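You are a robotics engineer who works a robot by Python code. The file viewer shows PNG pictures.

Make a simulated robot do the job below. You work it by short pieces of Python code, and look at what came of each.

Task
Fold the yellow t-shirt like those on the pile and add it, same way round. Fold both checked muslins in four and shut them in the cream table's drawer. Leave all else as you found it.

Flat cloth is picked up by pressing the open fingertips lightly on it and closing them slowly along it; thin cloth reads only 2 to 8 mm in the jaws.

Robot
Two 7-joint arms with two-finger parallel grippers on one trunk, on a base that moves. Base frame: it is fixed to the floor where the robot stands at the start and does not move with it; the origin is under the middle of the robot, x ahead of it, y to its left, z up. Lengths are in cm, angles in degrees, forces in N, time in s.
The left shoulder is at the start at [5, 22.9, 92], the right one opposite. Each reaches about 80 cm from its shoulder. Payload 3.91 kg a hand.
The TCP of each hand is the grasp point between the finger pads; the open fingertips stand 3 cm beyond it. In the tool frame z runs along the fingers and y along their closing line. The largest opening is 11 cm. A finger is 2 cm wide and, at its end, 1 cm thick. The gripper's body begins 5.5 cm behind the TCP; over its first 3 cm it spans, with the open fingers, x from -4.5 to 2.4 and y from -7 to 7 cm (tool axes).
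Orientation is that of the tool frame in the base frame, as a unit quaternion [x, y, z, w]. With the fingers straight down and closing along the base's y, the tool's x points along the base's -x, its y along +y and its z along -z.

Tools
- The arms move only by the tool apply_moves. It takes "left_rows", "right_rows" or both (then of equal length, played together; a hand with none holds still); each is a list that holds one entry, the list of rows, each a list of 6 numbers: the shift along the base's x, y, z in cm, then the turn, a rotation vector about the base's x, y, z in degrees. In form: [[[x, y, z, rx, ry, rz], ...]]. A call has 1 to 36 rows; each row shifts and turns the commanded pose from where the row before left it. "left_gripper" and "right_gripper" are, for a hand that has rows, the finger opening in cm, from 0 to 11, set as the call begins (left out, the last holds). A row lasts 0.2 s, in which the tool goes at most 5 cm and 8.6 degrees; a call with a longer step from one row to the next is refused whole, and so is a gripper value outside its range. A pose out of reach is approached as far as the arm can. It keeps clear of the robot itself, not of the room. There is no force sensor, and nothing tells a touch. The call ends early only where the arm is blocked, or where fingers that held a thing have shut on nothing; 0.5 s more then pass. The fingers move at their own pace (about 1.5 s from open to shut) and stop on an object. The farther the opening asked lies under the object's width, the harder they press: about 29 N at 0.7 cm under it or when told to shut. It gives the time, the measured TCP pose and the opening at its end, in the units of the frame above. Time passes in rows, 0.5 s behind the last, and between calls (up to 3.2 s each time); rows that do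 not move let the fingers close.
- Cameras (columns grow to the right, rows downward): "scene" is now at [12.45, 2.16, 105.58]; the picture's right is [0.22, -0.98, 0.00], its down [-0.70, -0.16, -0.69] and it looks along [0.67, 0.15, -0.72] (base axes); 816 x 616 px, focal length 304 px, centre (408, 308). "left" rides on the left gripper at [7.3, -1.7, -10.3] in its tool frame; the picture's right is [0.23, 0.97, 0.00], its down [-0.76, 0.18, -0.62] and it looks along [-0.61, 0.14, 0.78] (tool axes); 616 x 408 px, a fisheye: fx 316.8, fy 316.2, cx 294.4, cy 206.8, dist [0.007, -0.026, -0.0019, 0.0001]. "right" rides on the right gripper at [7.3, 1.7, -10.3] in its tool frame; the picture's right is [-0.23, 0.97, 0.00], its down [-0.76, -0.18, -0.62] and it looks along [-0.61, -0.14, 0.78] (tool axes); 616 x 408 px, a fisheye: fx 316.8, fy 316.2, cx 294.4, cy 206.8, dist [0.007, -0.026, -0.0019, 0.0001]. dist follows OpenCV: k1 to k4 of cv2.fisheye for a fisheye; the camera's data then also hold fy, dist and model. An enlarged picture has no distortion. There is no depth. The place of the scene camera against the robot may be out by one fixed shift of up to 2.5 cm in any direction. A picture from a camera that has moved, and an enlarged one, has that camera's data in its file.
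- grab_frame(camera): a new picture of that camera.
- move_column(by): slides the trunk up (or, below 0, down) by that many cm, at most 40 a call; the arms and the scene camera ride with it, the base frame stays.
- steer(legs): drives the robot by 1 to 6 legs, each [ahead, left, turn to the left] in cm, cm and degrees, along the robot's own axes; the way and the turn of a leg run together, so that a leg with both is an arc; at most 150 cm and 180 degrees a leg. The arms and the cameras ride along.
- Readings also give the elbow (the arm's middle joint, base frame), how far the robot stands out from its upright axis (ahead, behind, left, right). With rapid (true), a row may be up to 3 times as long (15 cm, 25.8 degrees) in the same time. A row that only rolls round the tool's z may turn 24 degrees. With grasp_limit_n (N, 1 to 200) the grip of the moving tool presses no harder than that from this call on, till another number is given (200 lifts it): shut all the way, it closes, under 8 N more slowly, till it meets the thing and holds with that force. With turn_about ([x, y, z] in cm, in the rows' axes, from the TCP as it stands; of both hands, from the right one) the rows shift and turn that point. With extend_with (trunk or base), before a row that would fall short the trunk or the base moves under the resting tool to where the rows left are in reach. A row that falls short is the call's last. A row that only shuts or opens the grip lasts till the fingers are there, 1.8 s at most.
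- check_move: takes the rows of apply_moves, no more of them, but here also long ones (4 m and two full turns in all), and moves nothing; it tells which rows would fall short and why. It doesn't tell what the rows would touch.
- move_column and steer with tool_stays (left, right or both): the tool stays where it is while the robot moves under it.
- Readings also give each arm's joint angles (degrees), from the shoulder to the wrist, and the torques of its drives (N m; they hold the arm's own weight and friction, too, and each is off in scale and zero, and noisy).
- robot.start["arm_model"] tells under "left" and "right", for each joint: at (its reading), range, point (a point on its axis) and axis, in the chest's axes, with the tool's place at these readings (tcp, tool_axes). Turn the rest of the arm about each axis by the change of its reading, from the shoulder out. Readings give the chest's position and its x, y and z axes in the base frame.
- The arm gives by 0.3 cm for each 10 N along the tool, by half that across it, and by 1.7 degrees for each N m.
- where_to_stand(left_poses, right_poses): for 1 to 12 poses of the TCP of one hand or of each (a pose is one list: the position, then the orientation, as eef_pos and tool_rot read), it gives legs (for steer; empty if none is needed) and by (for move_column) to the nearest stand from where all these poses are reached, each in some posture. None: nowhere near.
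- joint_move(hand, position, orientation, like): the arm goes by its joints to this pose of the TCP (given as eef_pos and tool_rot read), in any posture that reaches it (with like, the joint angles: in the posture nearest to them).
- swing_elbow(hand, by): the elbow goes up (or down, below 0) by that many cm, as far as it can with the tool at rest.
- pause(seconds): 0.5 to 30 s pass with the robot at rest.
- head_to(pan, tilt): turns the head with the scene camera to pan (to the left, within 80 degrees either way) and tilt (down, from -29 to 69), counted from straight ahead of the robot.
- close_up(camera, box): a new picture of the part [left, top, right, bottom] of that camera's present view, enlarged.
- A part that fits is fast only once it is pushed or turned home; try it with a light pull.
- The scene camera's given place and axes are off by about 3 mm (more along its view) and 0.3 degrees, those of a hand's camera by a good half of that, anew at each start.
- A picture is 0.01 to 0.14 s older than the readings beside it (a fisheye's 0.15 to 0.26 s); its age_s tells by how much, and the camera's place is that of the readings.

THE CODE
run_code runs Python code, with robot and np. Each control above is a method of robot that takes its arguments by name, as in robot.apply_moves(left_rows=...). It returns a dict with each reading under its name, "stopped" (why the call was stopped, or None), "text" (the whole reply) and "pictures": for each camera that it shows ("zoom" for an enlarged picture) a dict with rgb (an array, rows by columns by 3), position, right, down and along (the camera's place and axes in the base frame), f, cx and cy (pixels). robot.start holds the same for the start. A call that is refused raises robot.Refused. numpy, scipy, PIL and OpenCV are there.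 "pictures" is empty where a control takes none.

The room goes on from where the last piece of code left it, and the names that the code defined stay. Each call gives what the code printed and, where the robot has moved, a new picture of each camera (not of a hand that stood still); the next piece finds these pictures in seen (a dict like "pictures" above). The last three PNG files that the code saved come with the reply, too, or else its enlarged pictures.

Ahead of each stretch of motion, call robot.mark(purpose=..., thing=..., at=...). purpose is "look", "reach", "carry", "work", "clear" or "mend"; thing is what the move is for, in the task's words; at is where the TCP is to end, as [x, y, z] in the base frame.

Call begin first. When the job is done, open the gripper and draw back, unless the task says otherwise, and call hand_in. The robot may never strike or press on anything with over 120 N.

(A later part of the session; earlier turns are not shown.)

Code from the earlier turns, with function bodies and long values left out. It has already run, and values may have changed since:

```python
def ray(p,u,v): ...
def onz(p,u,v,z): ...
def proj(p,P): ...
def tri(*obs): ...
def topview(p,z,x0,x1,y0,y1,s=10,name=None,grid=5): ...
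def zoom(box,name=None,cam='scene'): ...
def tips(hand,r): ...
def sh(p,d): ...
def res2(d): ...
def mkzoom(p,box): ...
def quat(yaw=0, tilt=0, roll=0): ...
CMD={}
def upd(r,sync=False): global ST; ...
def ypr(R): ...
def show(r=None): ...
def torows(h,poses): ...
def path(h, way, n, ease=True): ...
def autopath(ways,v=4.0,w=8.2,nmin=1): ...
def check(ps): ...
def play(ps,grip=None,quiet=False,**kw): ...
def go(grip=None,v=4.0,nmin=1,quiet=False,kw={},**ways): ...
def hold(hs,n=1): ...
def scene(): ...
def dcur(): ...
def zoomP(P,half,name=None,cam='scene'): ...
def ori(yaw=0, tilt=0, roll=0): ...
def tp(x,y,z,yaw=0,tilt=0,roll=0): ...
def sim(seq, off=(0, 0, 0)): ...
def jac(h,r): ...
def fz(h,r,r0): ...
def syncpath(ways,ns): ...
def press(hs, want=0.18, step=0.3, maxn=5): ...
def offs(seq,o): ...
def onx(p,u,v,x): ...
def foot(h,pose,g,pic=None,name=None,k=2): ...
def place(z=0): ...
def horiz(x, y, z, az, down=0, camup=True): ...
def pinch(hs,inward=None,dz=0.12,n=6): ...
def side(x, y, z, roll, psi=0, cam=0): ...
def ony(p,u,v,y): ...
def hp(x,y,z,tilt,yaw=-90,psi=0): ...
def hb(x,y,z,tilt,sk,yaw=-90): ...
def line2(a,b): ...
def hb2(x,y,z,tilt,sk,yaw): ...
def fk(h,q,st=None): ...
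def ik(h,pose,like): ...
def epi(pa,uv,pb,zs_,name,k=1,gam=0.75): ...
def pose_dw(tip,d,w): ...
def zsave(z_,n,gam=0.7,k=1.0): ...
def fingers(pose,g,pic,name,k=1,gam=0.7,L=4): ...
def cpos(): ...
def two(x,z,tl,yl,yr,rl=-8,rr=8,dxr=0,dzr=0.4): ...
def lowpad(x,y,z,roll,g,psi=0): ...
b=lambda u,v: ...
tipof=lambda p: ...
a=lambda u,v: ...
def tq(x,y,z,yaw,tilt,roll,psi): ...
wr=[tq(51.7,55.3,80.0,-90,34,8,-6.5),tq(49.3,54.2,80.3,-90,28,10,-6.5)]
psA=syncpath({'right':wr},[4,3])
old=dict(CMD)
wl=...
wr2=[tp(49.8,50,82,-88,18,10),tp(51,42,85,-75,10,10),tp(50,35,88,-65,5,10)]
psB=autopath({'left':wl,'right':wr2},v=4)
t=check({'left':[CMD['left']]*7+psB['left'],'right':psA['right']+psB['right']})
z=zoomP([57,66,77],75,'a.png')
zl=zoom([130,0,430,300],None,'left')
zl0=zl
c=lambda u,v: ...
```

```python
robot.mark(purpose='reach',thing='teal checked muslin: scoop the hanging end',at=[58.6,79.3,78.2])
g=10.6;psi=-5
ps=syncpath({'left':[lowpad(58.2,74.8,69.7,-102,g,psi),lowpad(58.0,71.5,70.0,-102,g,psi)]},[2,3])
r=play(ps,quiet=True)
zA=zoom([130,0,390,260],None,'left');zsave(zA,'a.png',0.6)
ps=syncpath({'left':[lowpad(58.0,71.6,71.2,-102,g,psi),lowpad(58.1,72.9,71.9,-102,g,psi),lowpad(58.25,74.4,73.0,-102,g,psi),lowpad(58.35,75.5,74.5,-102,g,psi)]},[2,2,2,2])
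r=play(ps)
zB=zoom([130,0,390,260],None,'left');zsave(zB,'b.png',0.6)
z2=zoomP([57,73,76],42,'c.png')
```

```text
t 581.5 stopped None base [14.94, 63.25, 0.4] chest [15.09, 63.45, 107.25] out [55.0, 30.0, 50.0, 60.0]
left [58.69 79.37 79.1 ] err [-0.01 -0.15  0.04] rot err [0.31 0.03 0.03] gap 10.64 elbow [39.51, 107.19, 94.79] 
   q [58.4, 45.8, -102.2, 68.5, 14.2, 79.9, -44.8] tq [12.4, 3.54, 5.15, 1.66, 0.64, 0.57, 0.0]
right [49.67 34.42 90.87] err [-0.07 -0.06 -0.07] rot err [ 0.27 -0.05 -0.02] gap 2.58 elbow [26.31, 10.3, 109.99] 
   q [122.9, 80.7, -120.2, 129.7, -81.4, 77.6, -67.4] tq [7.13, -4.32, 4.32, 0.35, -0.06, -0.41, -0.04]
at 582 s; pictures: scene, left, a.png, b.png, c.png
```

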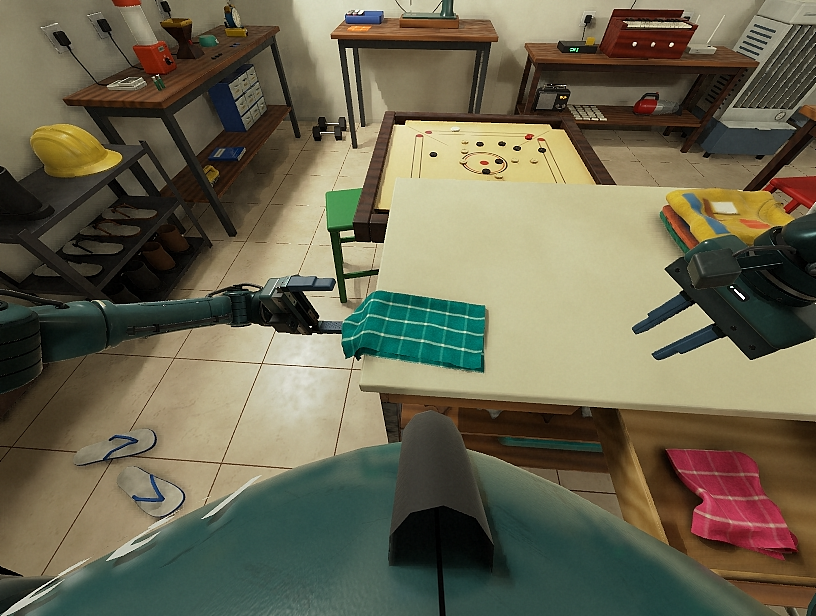

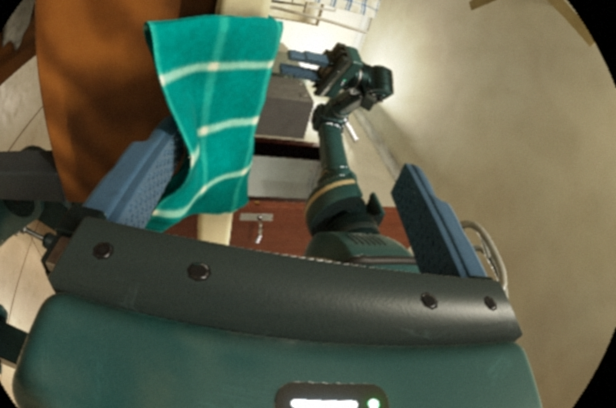

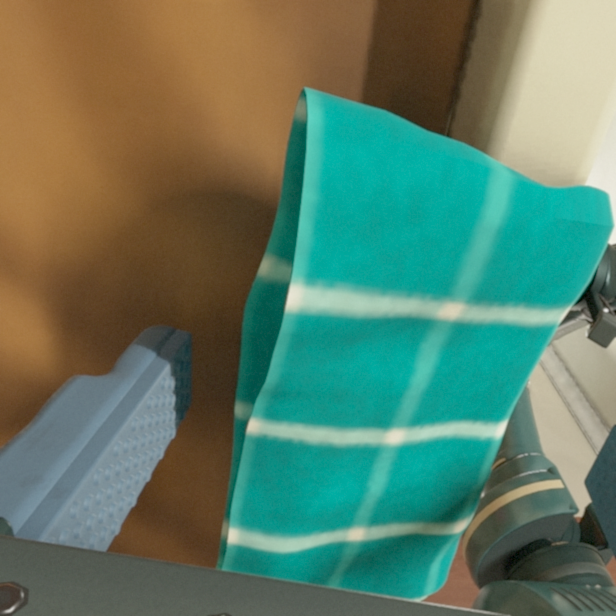

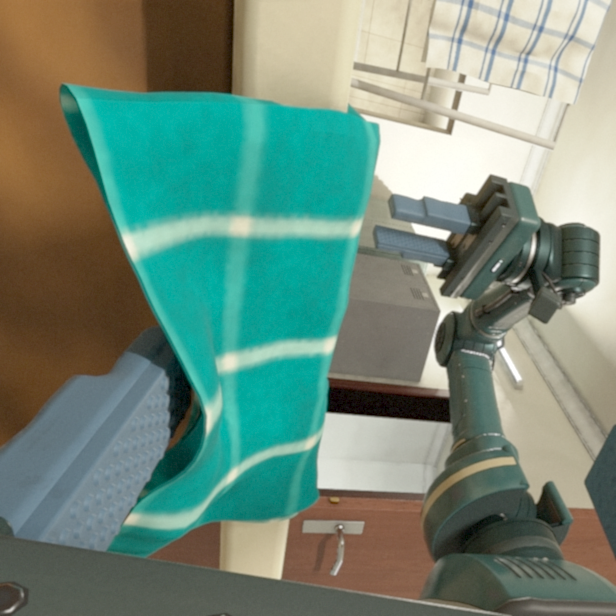

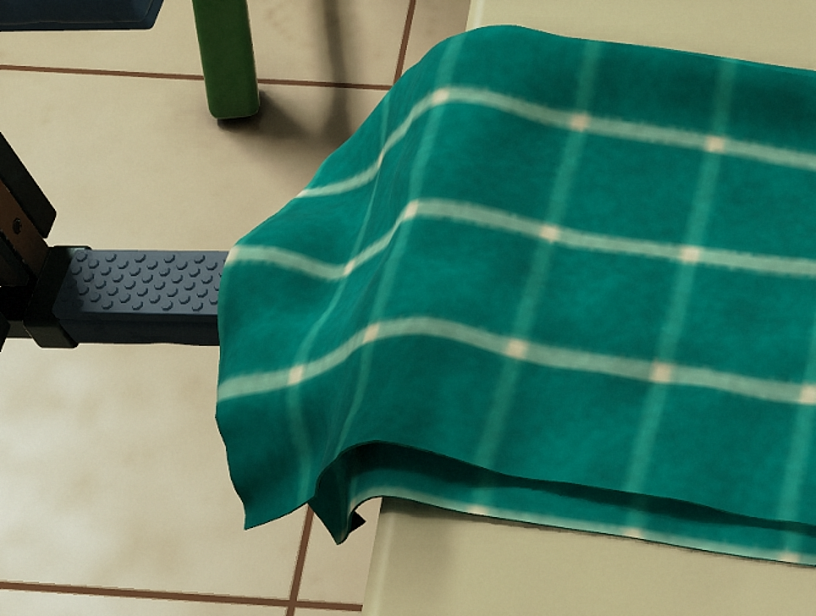

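```python
zC=zoom([150,100,250,230],None,'left');zsave(zC,'a.png',0.45,1.4)
zD=zoom([135,10,215,110],None,'left');zsave(zD,'b.png',0.5,1.2)
z3=zoomP([52,75,75],22,None);zsave(z3,'c.png',0.45)
```

```text
at 582 s; pictures: a.png, b.png, c.png
```

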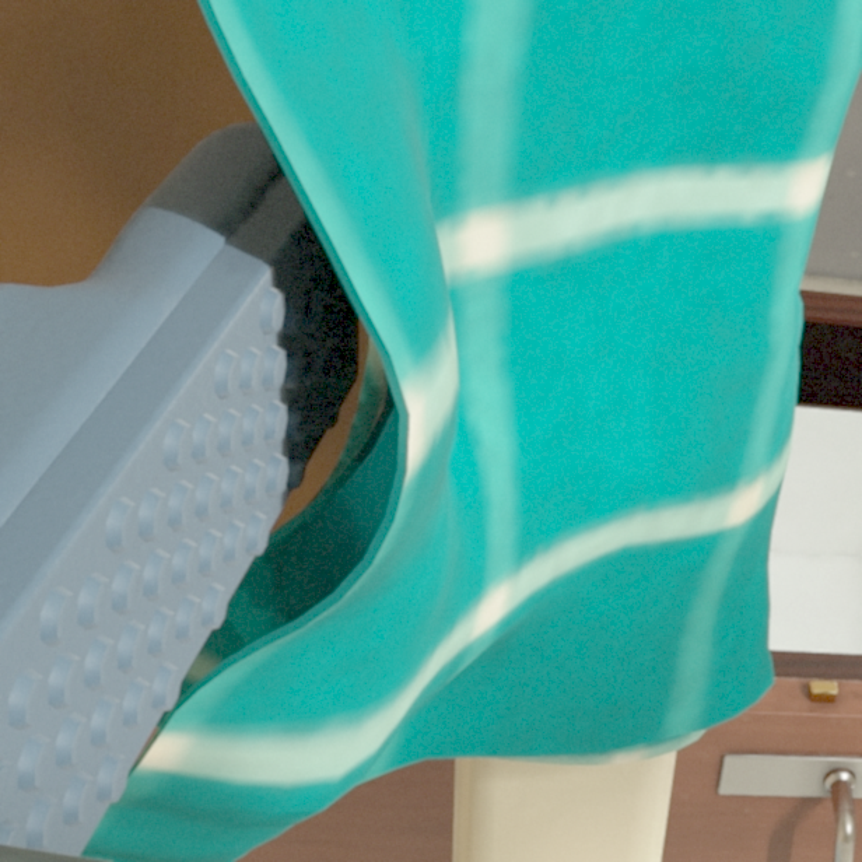

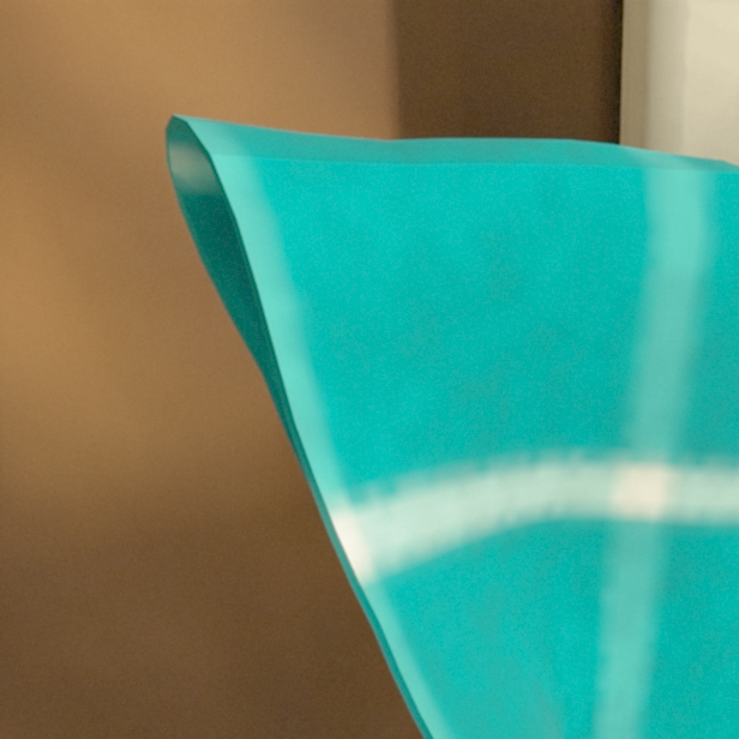

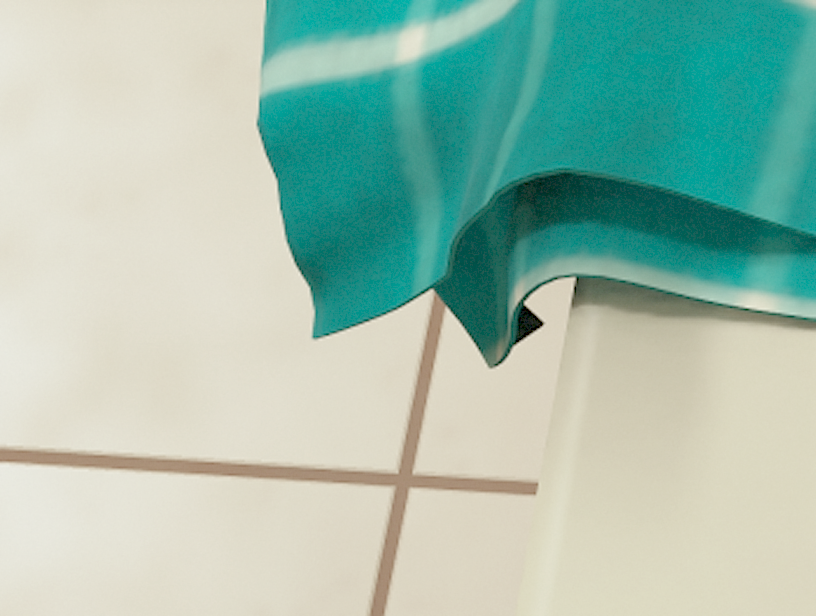

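```python
P,R=CMD['left'];M=R.as_matrix();tip=P+3*M[:,2]
def tl(pic,u,v,xs):
    o,d=ray(pic,u,v);o2=M.T@(o-tip);d2=M.T@d
    return [np.round(o2+d2*(x-o2[0])/d2[0],2) for x in xs]
print('top s2',tl(zC,408/1.4,425/1.4,(-0.5,0,0.5)))
print('bot s2',tl(zC,366/1.4,375/1.4,(-1,-0.5,0,0.5)))
print('top s3',tl(zC,150/1.4,750/1.4,(-3.5,-3)))
print('bot s3',tl(zC,200/1.4,665/1.4,(-4,-3.5,-3)))
X,e=tri((z2,228,258),(zC,408/1.4,425/1.4));print(M.T@(X-tip),e)
X,e=tri((z2,217,392),(zC,150/1.4,750/1.4));print(M.T@(X-tip),e)
```

```text
top s2 [array([-0.5 , -4.7 , -1.24]), array([ 0.  , -4.5 , -2.01]), array([ 0.5 , -4.31, -2.78])]
bot s2 [array([-1.  , -5.38,  0.13]), array([-0.5 , -5.15, -0.68]), array([ 0.  , -4.93, -1.49]), array([ 0.5, -4.7, -2.3])]
top s3 [array([-3.5 , -6.45, -1.88]), array([-3.  , -6.22, -2.41])]
bot s3 [array([-4.  , -6.67, -0.2 ]), array([-3.5 , -6.45, -0.78]), array([-3.  , -6.23, -1.36])]
[ 0.4  -4.35 -2.48] [0.09, 0.09]
[-2.51 -6.06 -2.65] [0.19, 0.19]
at 582 s; pictures: none, as the robot has not moved
```

```python
ps=syncpath({'left':[side(58.45,76.6,79.5,-100,psi,180),side(58.45,76.5,78.6,-97,psi,180),side(58.45,76.4,78.3,-95,psi,180)]},[4,4,5])
r=play(ps,grip={'left':0},grasp_limit_n=20)
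zB=zoom([170,20,410,260],None,'left');zsave(zB,'a.png',0.55)
z2=zoomP([57,68,77],70,'b.png')
topview(z2,78.1,44,72,48,86,25,'c.png',grid=2)
```

```text
t 584.8 stopped None base [14.95, 63.25, 0.4] chest [15.08, 63.45, 107.07] out [55.0, 30.0, 51.0, 60.0]
left [58.71 79.21 78.14] err [-0.   -0.17  0.1 ] rot err [ 0.29 -0.07 -0.03] gap 0.85 elbow [39.69, 107.8, 96.19] 
   q [62.5, 47.2, -106.5, 71.4, 11.9, 74.3, -44.1] tq [12.35, 2.93, 4.77, 1.25, 0.59, 0.59, 0.1]
right [49.67 34.41 90.85] err [-0.07 -0.07 -0.09] rot err [ 0.27 -0.05 -0.02] gap 2.58 elbow [26.29, 10.31, 109.9] 
   q [123.0, 80.7, -120.1, 129.7, -81.2, 77.8, -67.4] tq [7.37, -4.23, 4.42, 1.05, 0.07, -0.39, 0.1]
at 586 s; pictures: scene, left, a.png, b.png, c.png
```

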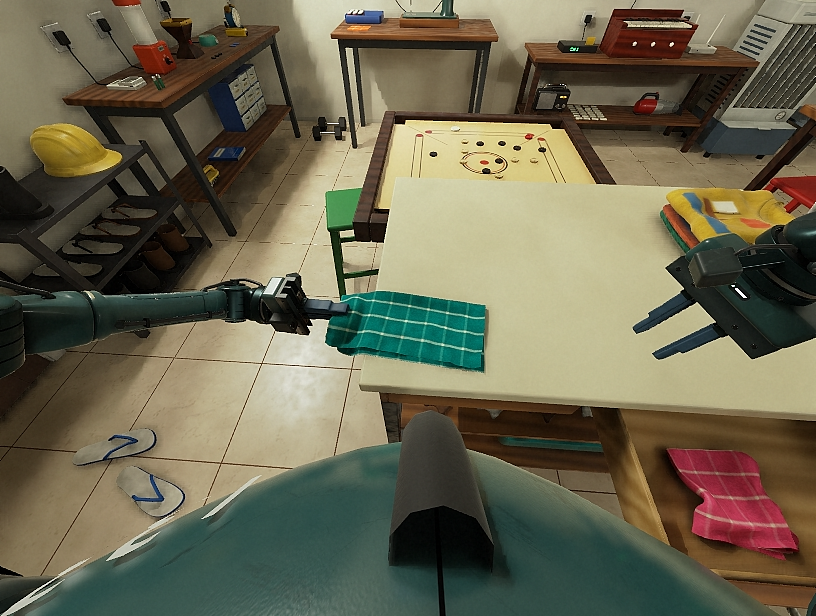

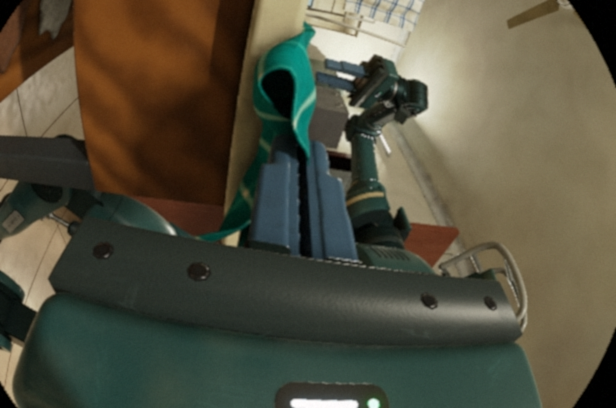

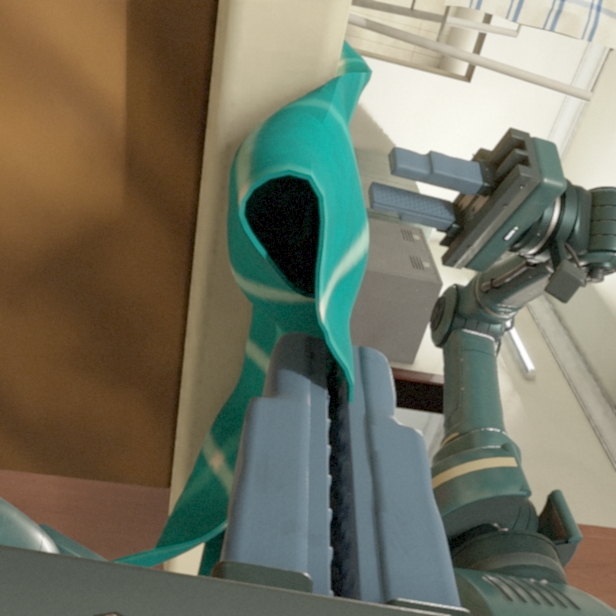

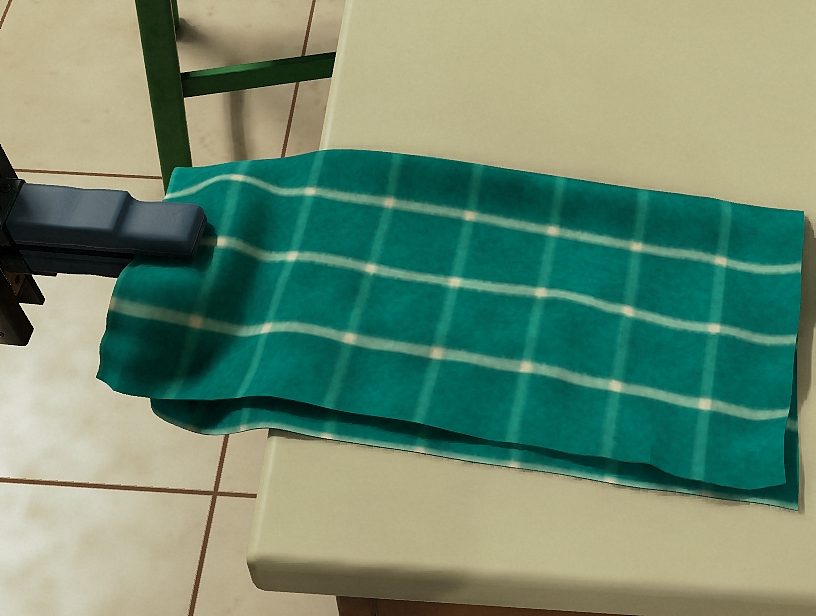

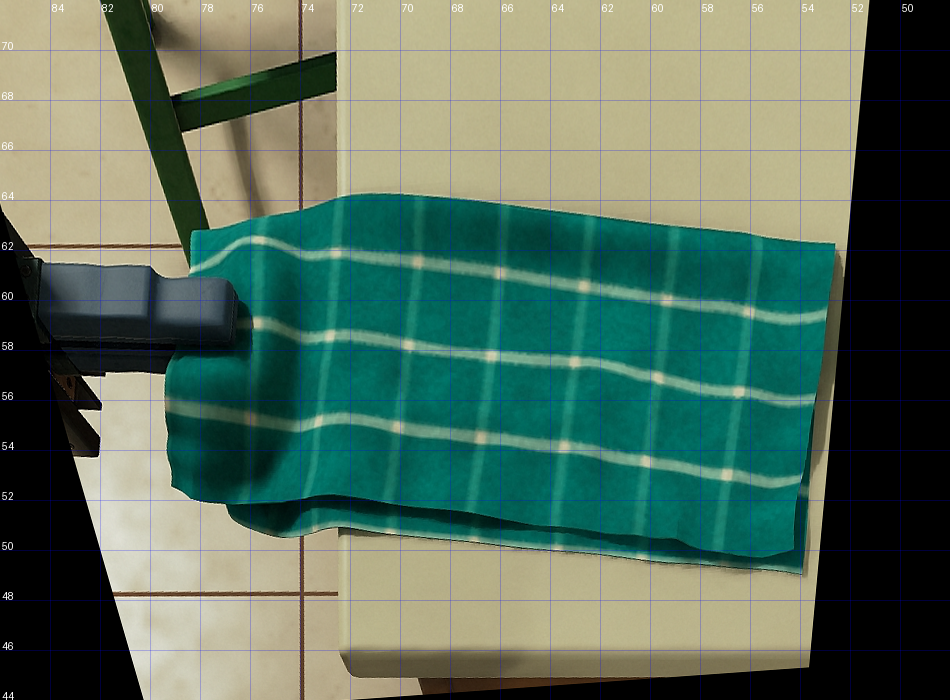

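```python
robot.mark(purpose='work',thing='teal checked muslin: second fold',at=[58.6,82.1,90.1])
r=play(hold(['left'],1),quiet=True);print(r['left_finger_gap'])
if 0.2<r['left_finger_gap']<0.4:
    ps=autopath({'left':[side(58.6,78.6,80.8,-75,-5,180),side(58.6,79.9,84.3,-55,-5,180),side(58.6,80.4,87.6,-35,-5,180)]},v=2.0)
    r=play(ps)
    z2=zoomP([57,70,80],75,'a.png')
    topview(z2,77.9,44,72,50,88,25,'b.png',grid=2)
    zB=zoom([170,0,430,260],None,'left');zsave(zB,'c.png',0.55)
```

```text
0.2
at 586 s; pictures: scene
```

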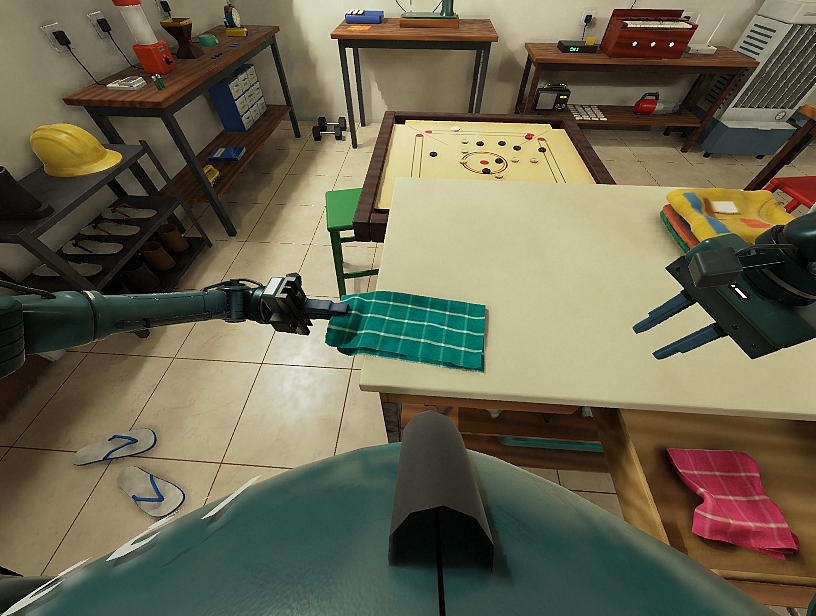

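```python
zB=zoom([245,75,345,175],None,'left');zsave(zB,'a.png',0.45,1.4)
zC=zoom([195,130,315,250],None,'left');zsave(zC,'b.png',0.45,1.2)
z3=zoomP([55,77,77],26,None);zsave(z3,'c.png',0.45)
```

```text
at 586 s; pictures: a.png, b.png, c.png
```

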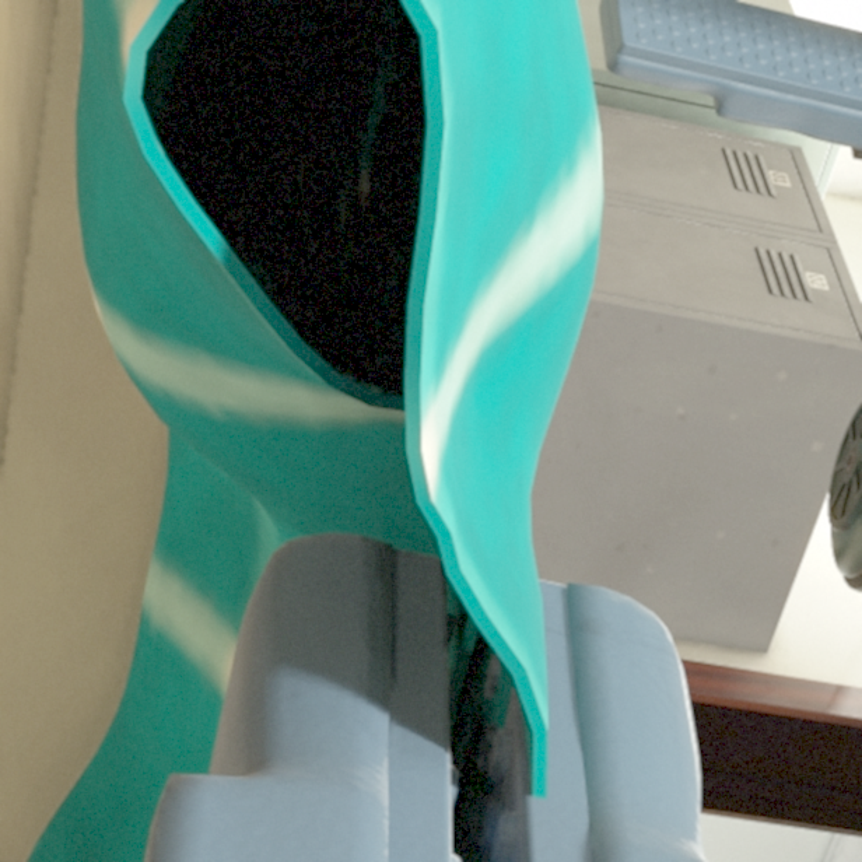

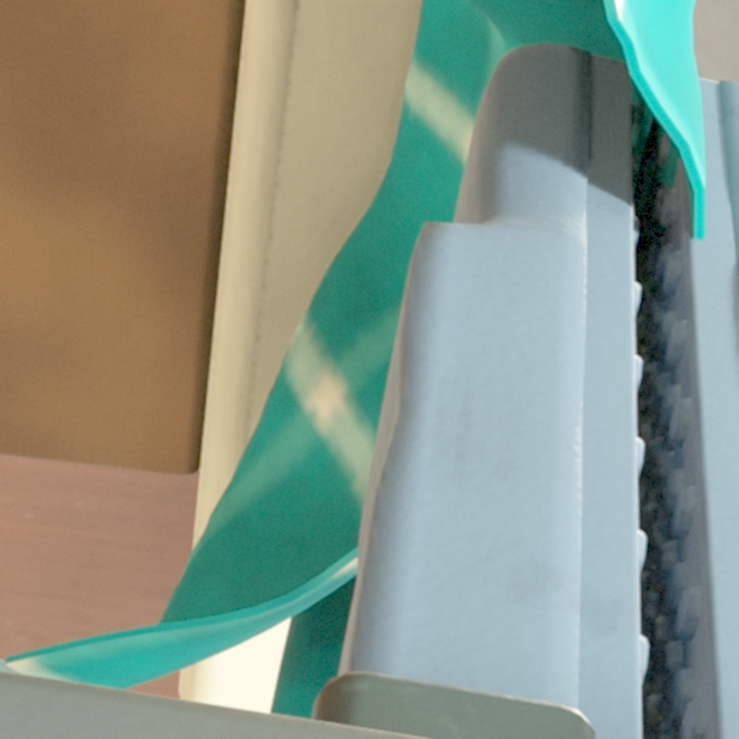

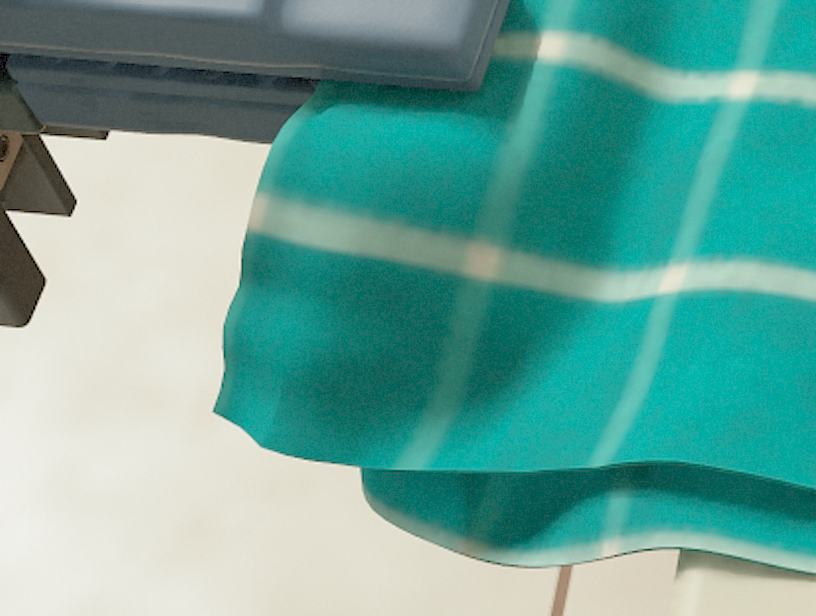

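```python
ps=autopath({'left':[side(58.6,78.6,80.8,-75,-5,180),side(58.6,79.9,84.3,-55,-5,180),side(58.6,80.4,87.6,-35,-5,180)]},v=2.0)
r=play(ps)
z2=zoomP([57,70,80],75,'a.png')
topview(z2,77.9,44,72,50,88,25,'b.png',grid=2)
zB=zoom([170,0,430,260],None,'left');zsave(zB,'c.png',0.55)
```

```text
t 588.0 stopped None base [14.94, 63.25, 0.4] chest [15.07, 63.47, 107.17] out [54.0, 30.0, 55.0, 60.0]
left [58.73 82.01 90.12] err [-0.02 -0.1   0.06] rot err [ 0.41 -0.11 -0.26] gap 0.2 elbow [37.42, 111.09, 114.2] 
   q [115.6, 56.0, -125.8, 105.4, -46.7, 54.6, 23.0] tq [11.67, -2.54, 6.31, -0.79, 0.38, -0.34, 0.06]
right [49.67 34.43 90.88] err [-0.07 -0.05 -0.06] rot err [ 0.37 -0.11 -0.02] gap 2.58 elbow [26.27, 10.3, 110.0] 
   q [123.0, 80.7, -120.1, 129.6, -81.3, 77.7, -67.4] tq [6.35, -3.76, 4.2, 1.05, -0.07, -0.52, 0.05]
at 588 s; pictures: scene, left, a.png, b.png, c.png
```

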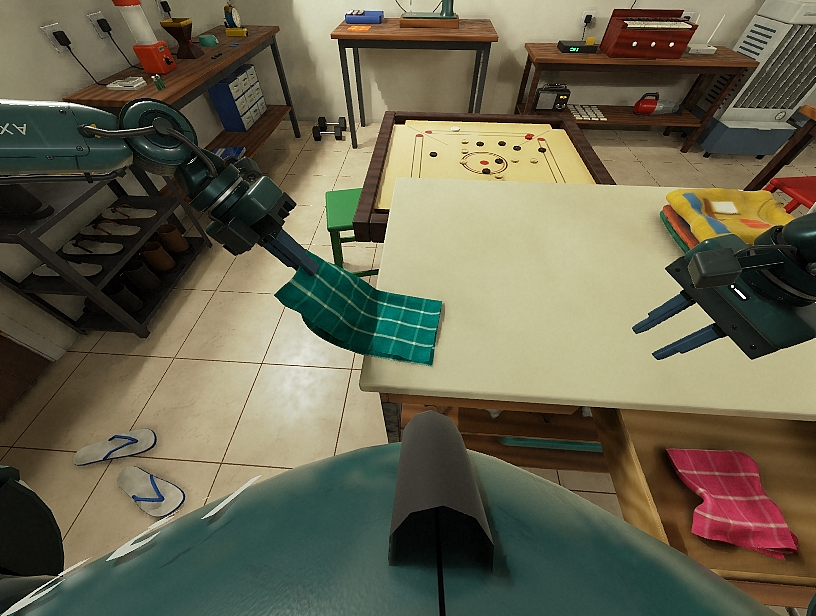

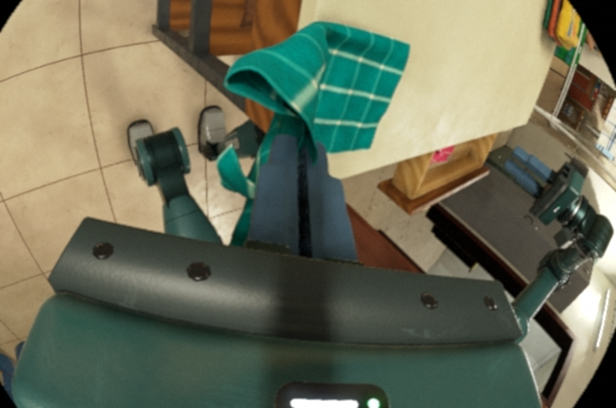

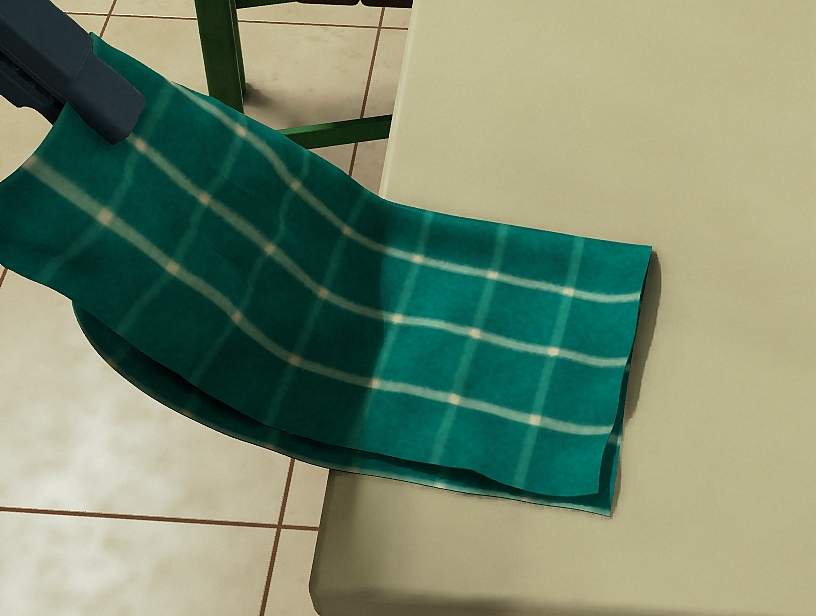

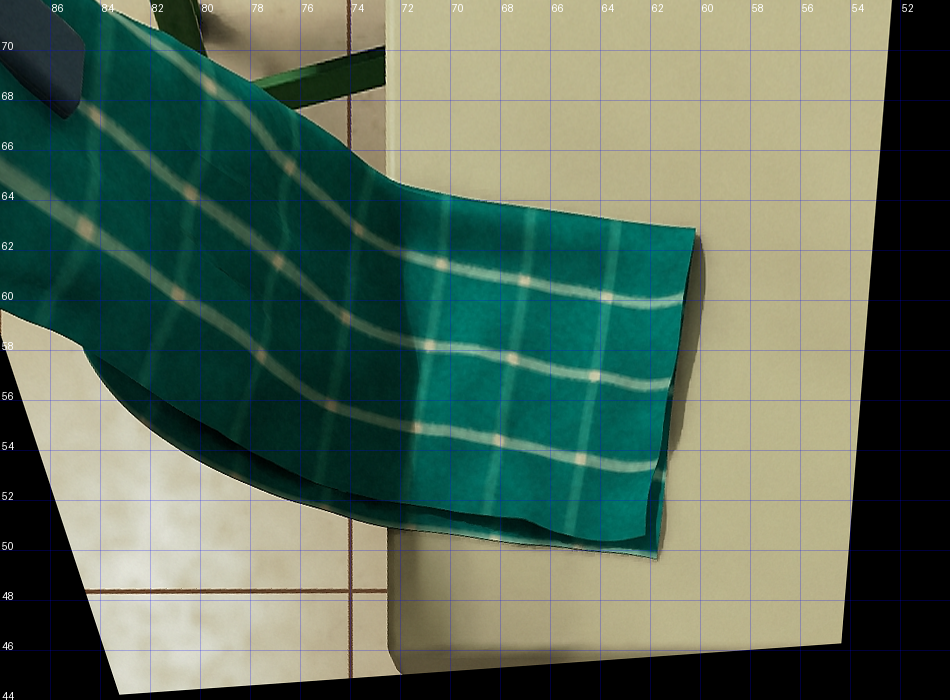

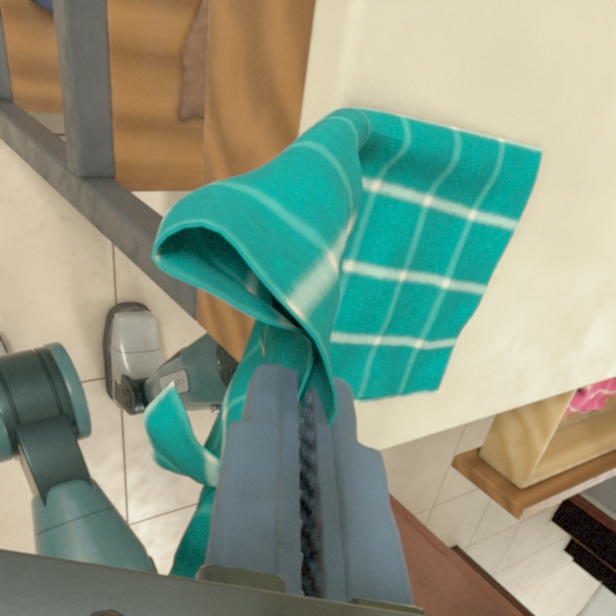

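```python
ps=autopath({'left':[side(58.1,77.2,88.5,-17,-6,180),side(57.5,73.4,87.4,3,-7,180),side(56.8,68.5,85.2,24,-7,180),side(56.4,65.4,82.3,37,-7,180),side(56.2,63.9,80.3,42,-7,180)]},v=2.2)
t=check(ps);print(len(ps['left']),t)
if t.startswith('every'):
    r=play(ps)
    z2=zoomP([57,68,80],60,'a.png')
    topview(z2,78.1,44,72,50,84,25,'b.png',grid=2)
    zB=zoom([190,0,450,260],None,'left');zsave(zB,'c.png',0.55)
```

```text
14 every row is in reach
t 591.5 stopped None base [14.94, 63.25, 0.4] chest [15.07, 63.48, 107.12] out [50.0, 30.0, 30.0, 60.0]
left [55.87 61.78 82.55] err [-0.09 -0.13  0.02] rot err [0.18 0.08 0.03] gap 0.2 elbow [48.0, 73.9, 112.5] 
   q [103.2, -20.7, -127.1, 72.0, -72.5, 97.0, 75.4] tq [13.75, 2.66, 3.52, -2.14, -0.35, 0.5, 0.0]
right [49.66 34.43 90.88] err [-0.08 -0.05 -0.06] rot err [ 0.27 -0.05 -0.02] gap 2.58 elbow [26.3, 10.3, 109.9] 
   q [123.0, 80.7, -120.1, 129.7, -81.2, 77.8, -67.4] tq [6.72, -3.5, 4.59, 0.76, -0.07, -0.43, 0.03]
at 592 s; pictures: scene, left, a.png, b.png, c.png
```

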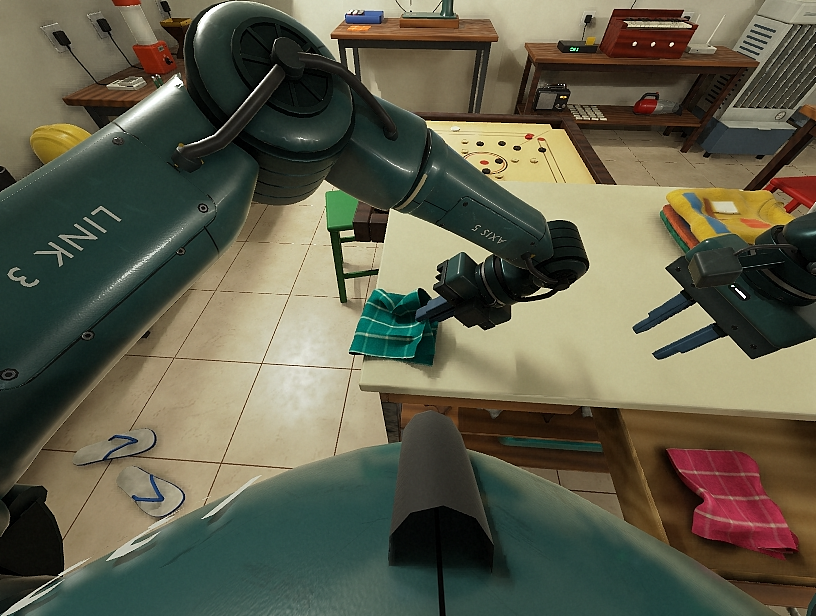

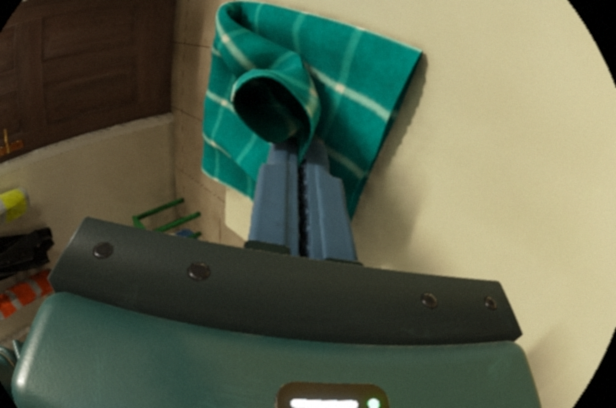

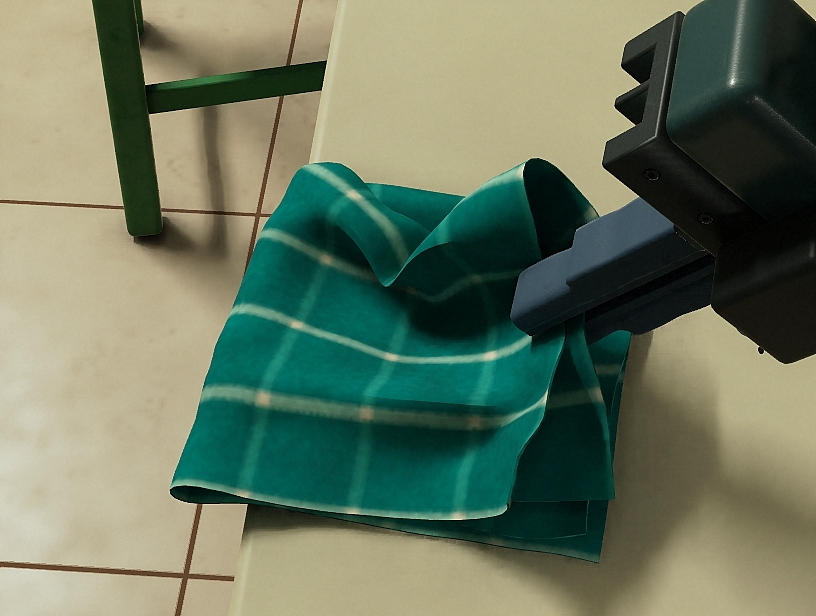

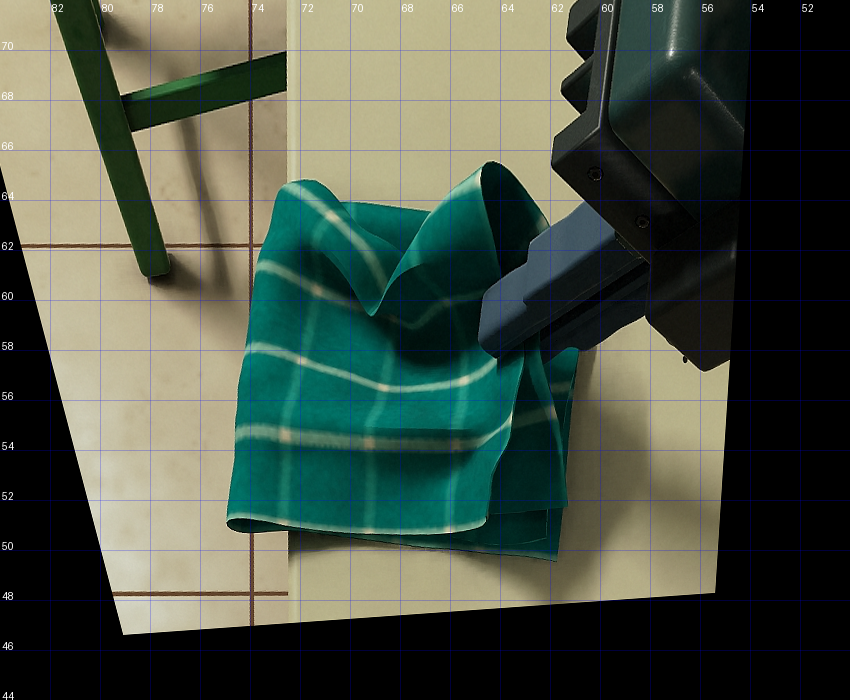

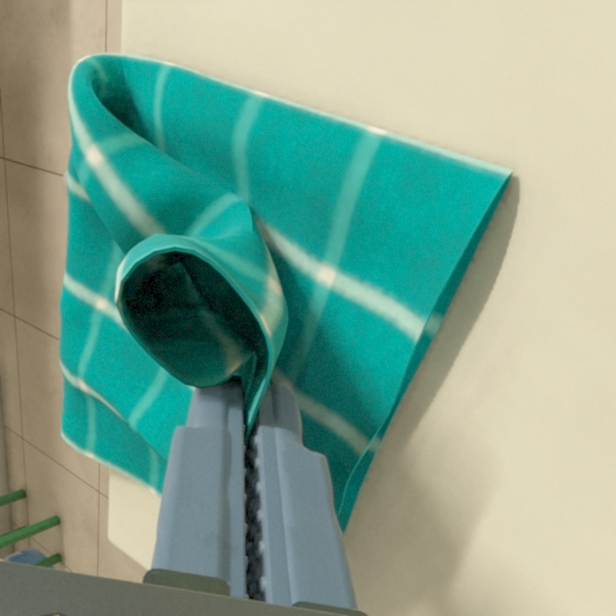

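```python
a=syncpath({'left':[side(56.1,63.3,80.0,42,-7,180)]},[2])
wy=[side(56.1,63.1,80.05,42,-7,180),side(55.8,60.6,80.3,40,-7,180),side(55.6,58.7,82.0,30,-6,180)]
t=sim([{'left':w} for w in [a['left'][-1]]+wy]);print(t)
if t.startswith('every'):
    play(a,quiet=True)
    robot.mark(purpose='clear',thing='teal checked muslin: let go after the second fold',at=[55.4,57.2,84.6])
    r=play(syncpath({'left':wy},[4,3,3]),grip={'left':2.2})
    z2=zoomP([57,68,80],60,'a.png')
    topview(z2,78.2,44,72,50,84,25,'b.png',grid=2)
    zB=zoom([130,0,390,260],None,'left');zsave(zB,'c.png',0.55)
```

```text
every row is in reach
t 595.6 stopped None base [14.94, 63.25, 0.4] chest [15.05, 63.46, 107.12] out [50.0, 30.0, 30.0, 60.0]
left [55.44 57.03 84.68] err [-0.   -0.18  0.08] rot err [ 0.31  0.17 -0.  ] gap 2.21 elbow [48.7, 75.1, 111.6] 
   q [100.5, -18.0, -114.4, 69.9, -76.9, 97.8, 76.6] tq [12.61, 1.84, 4.51, -1.98, -0.24, 0.48, 0.01]
right [49.66 34.42 90.87] err [-0.08 -0.06 -0.07] rot err [ 0.27 -0.05 -0.02] gap 2.58 elbow [26.3, 10.3, 109.9] 
   q [123.0, 80.7, -120.1, 129.6, -81.2, 77.8, -67.4] tq [7.03, -4.24, 4.08, 1.02, -0.03, -0.4, 0.04]
at 596 s; pictures: scene, left, a.png, b.png, c.png
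```

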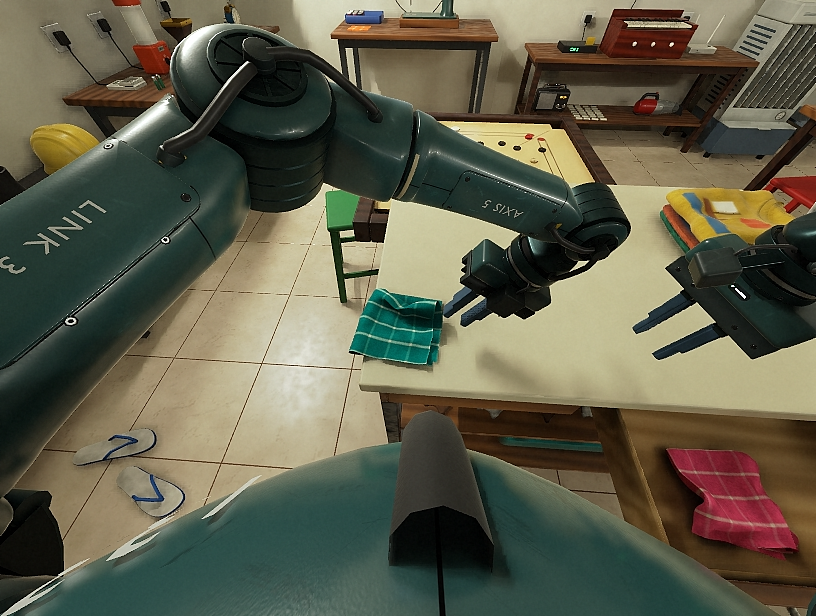

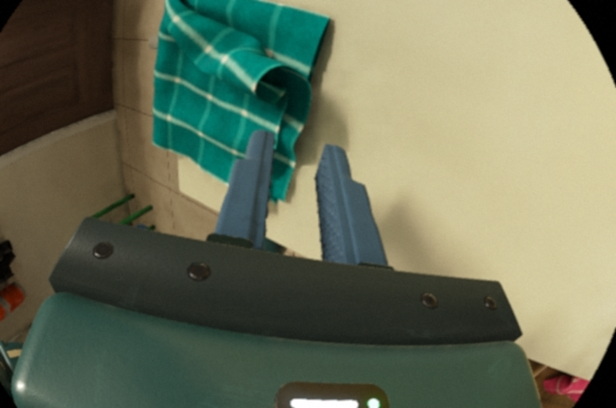

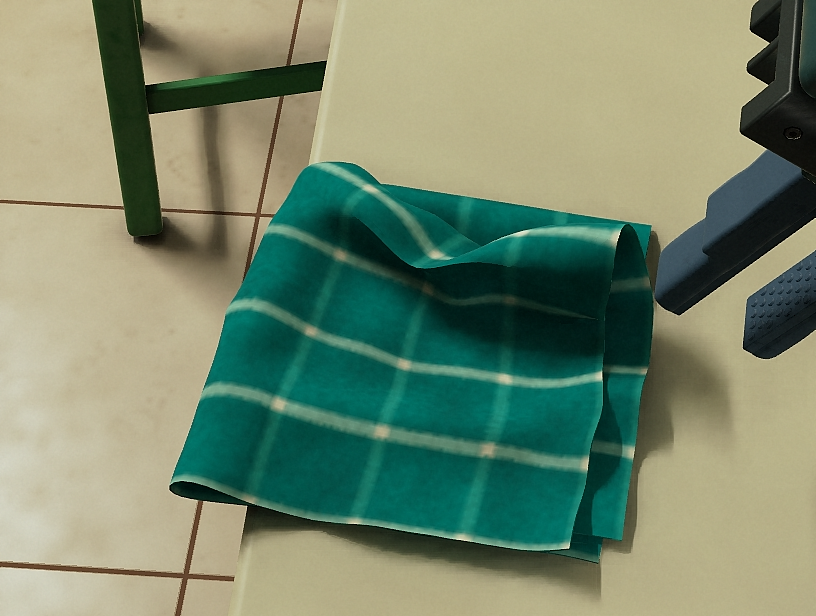

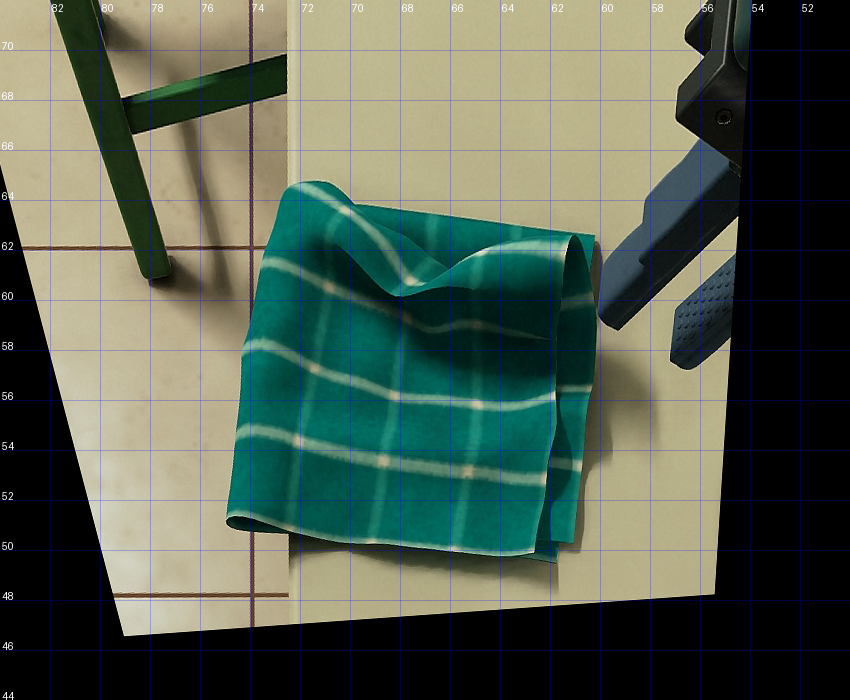

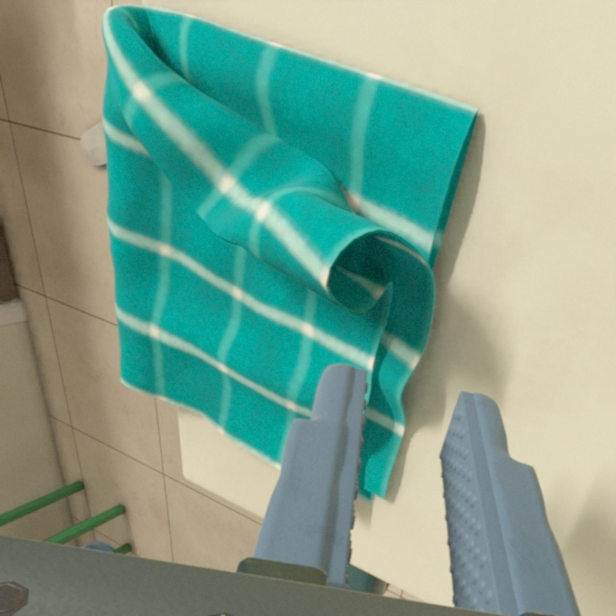

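```python
robot.mark(purpose='work',thing='teal checked muslin: smooth the rolled edge',at=[65.5,65,81.7])
wy=[tq(54.6,63,82.3,180,-8,12,-7),tq(54.2,66.2,79.8,180,-18,0,-7),tq(55.8,66.1,78.85,180,-20,0,-7)]
a=autopath({'left':wy},v=2.5)
old=dict(CMD);CMD['left']=a['left'][-1]
b=syncpath({'left':[tq(59.5,65.7,78.85,180,-20,0,-7),tq(63.8,65.2,78.85,180,-20,0,-7)]},[4,4]);CMD.update(old)
ps={'left':a['left']+b['left']};t=check(ps);print(len(ps['left']),t)
if t.startswith('every'):
    r=play(ps,grip={'left':3.2})
    z2=zoomP([57,68,80],60,'a.png')
    zB=zoom([130,0,450,320],None,'left');zsave(zB,'c.png',0.55)
```

```text
14 every row is in reach
t 598.9 stopped None base [14.94, 63.25, 0.4] chest [15.05, 63.47, 107.12] out [63.0, 30.0, 30.0, 60.0]
left [64.82 65.   81.66] err [ 0.   -0.07 -0.01] rot err [ 0.05  0.32 -0.11] gap 3.23 elbow [51.1, 85.49, 105.91] 
   q [88.7, 1.9, -105.2, 52.9, -68.0, 92.1, 41.9] tq [17.05, 0.06, 4.7, -0.3, 0.06, 0.11, 0.14]
right [49.67 34.43 90.87] err [-0.07 -0.05 -0.07] rot err [ 0.27 -0.05 -0.02] gap 2.58 elbow [26.3, 10.3, 109.9] 
   q [123.0, 80.7, -120.1, 129.7, -81.2, 77.8, -67.4] tq [6.84, -3.93, 4.43, 0.82, 0.01, -0.41, 0.03]
at 599 s; pictures: scene, left, a.png, c.png
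```

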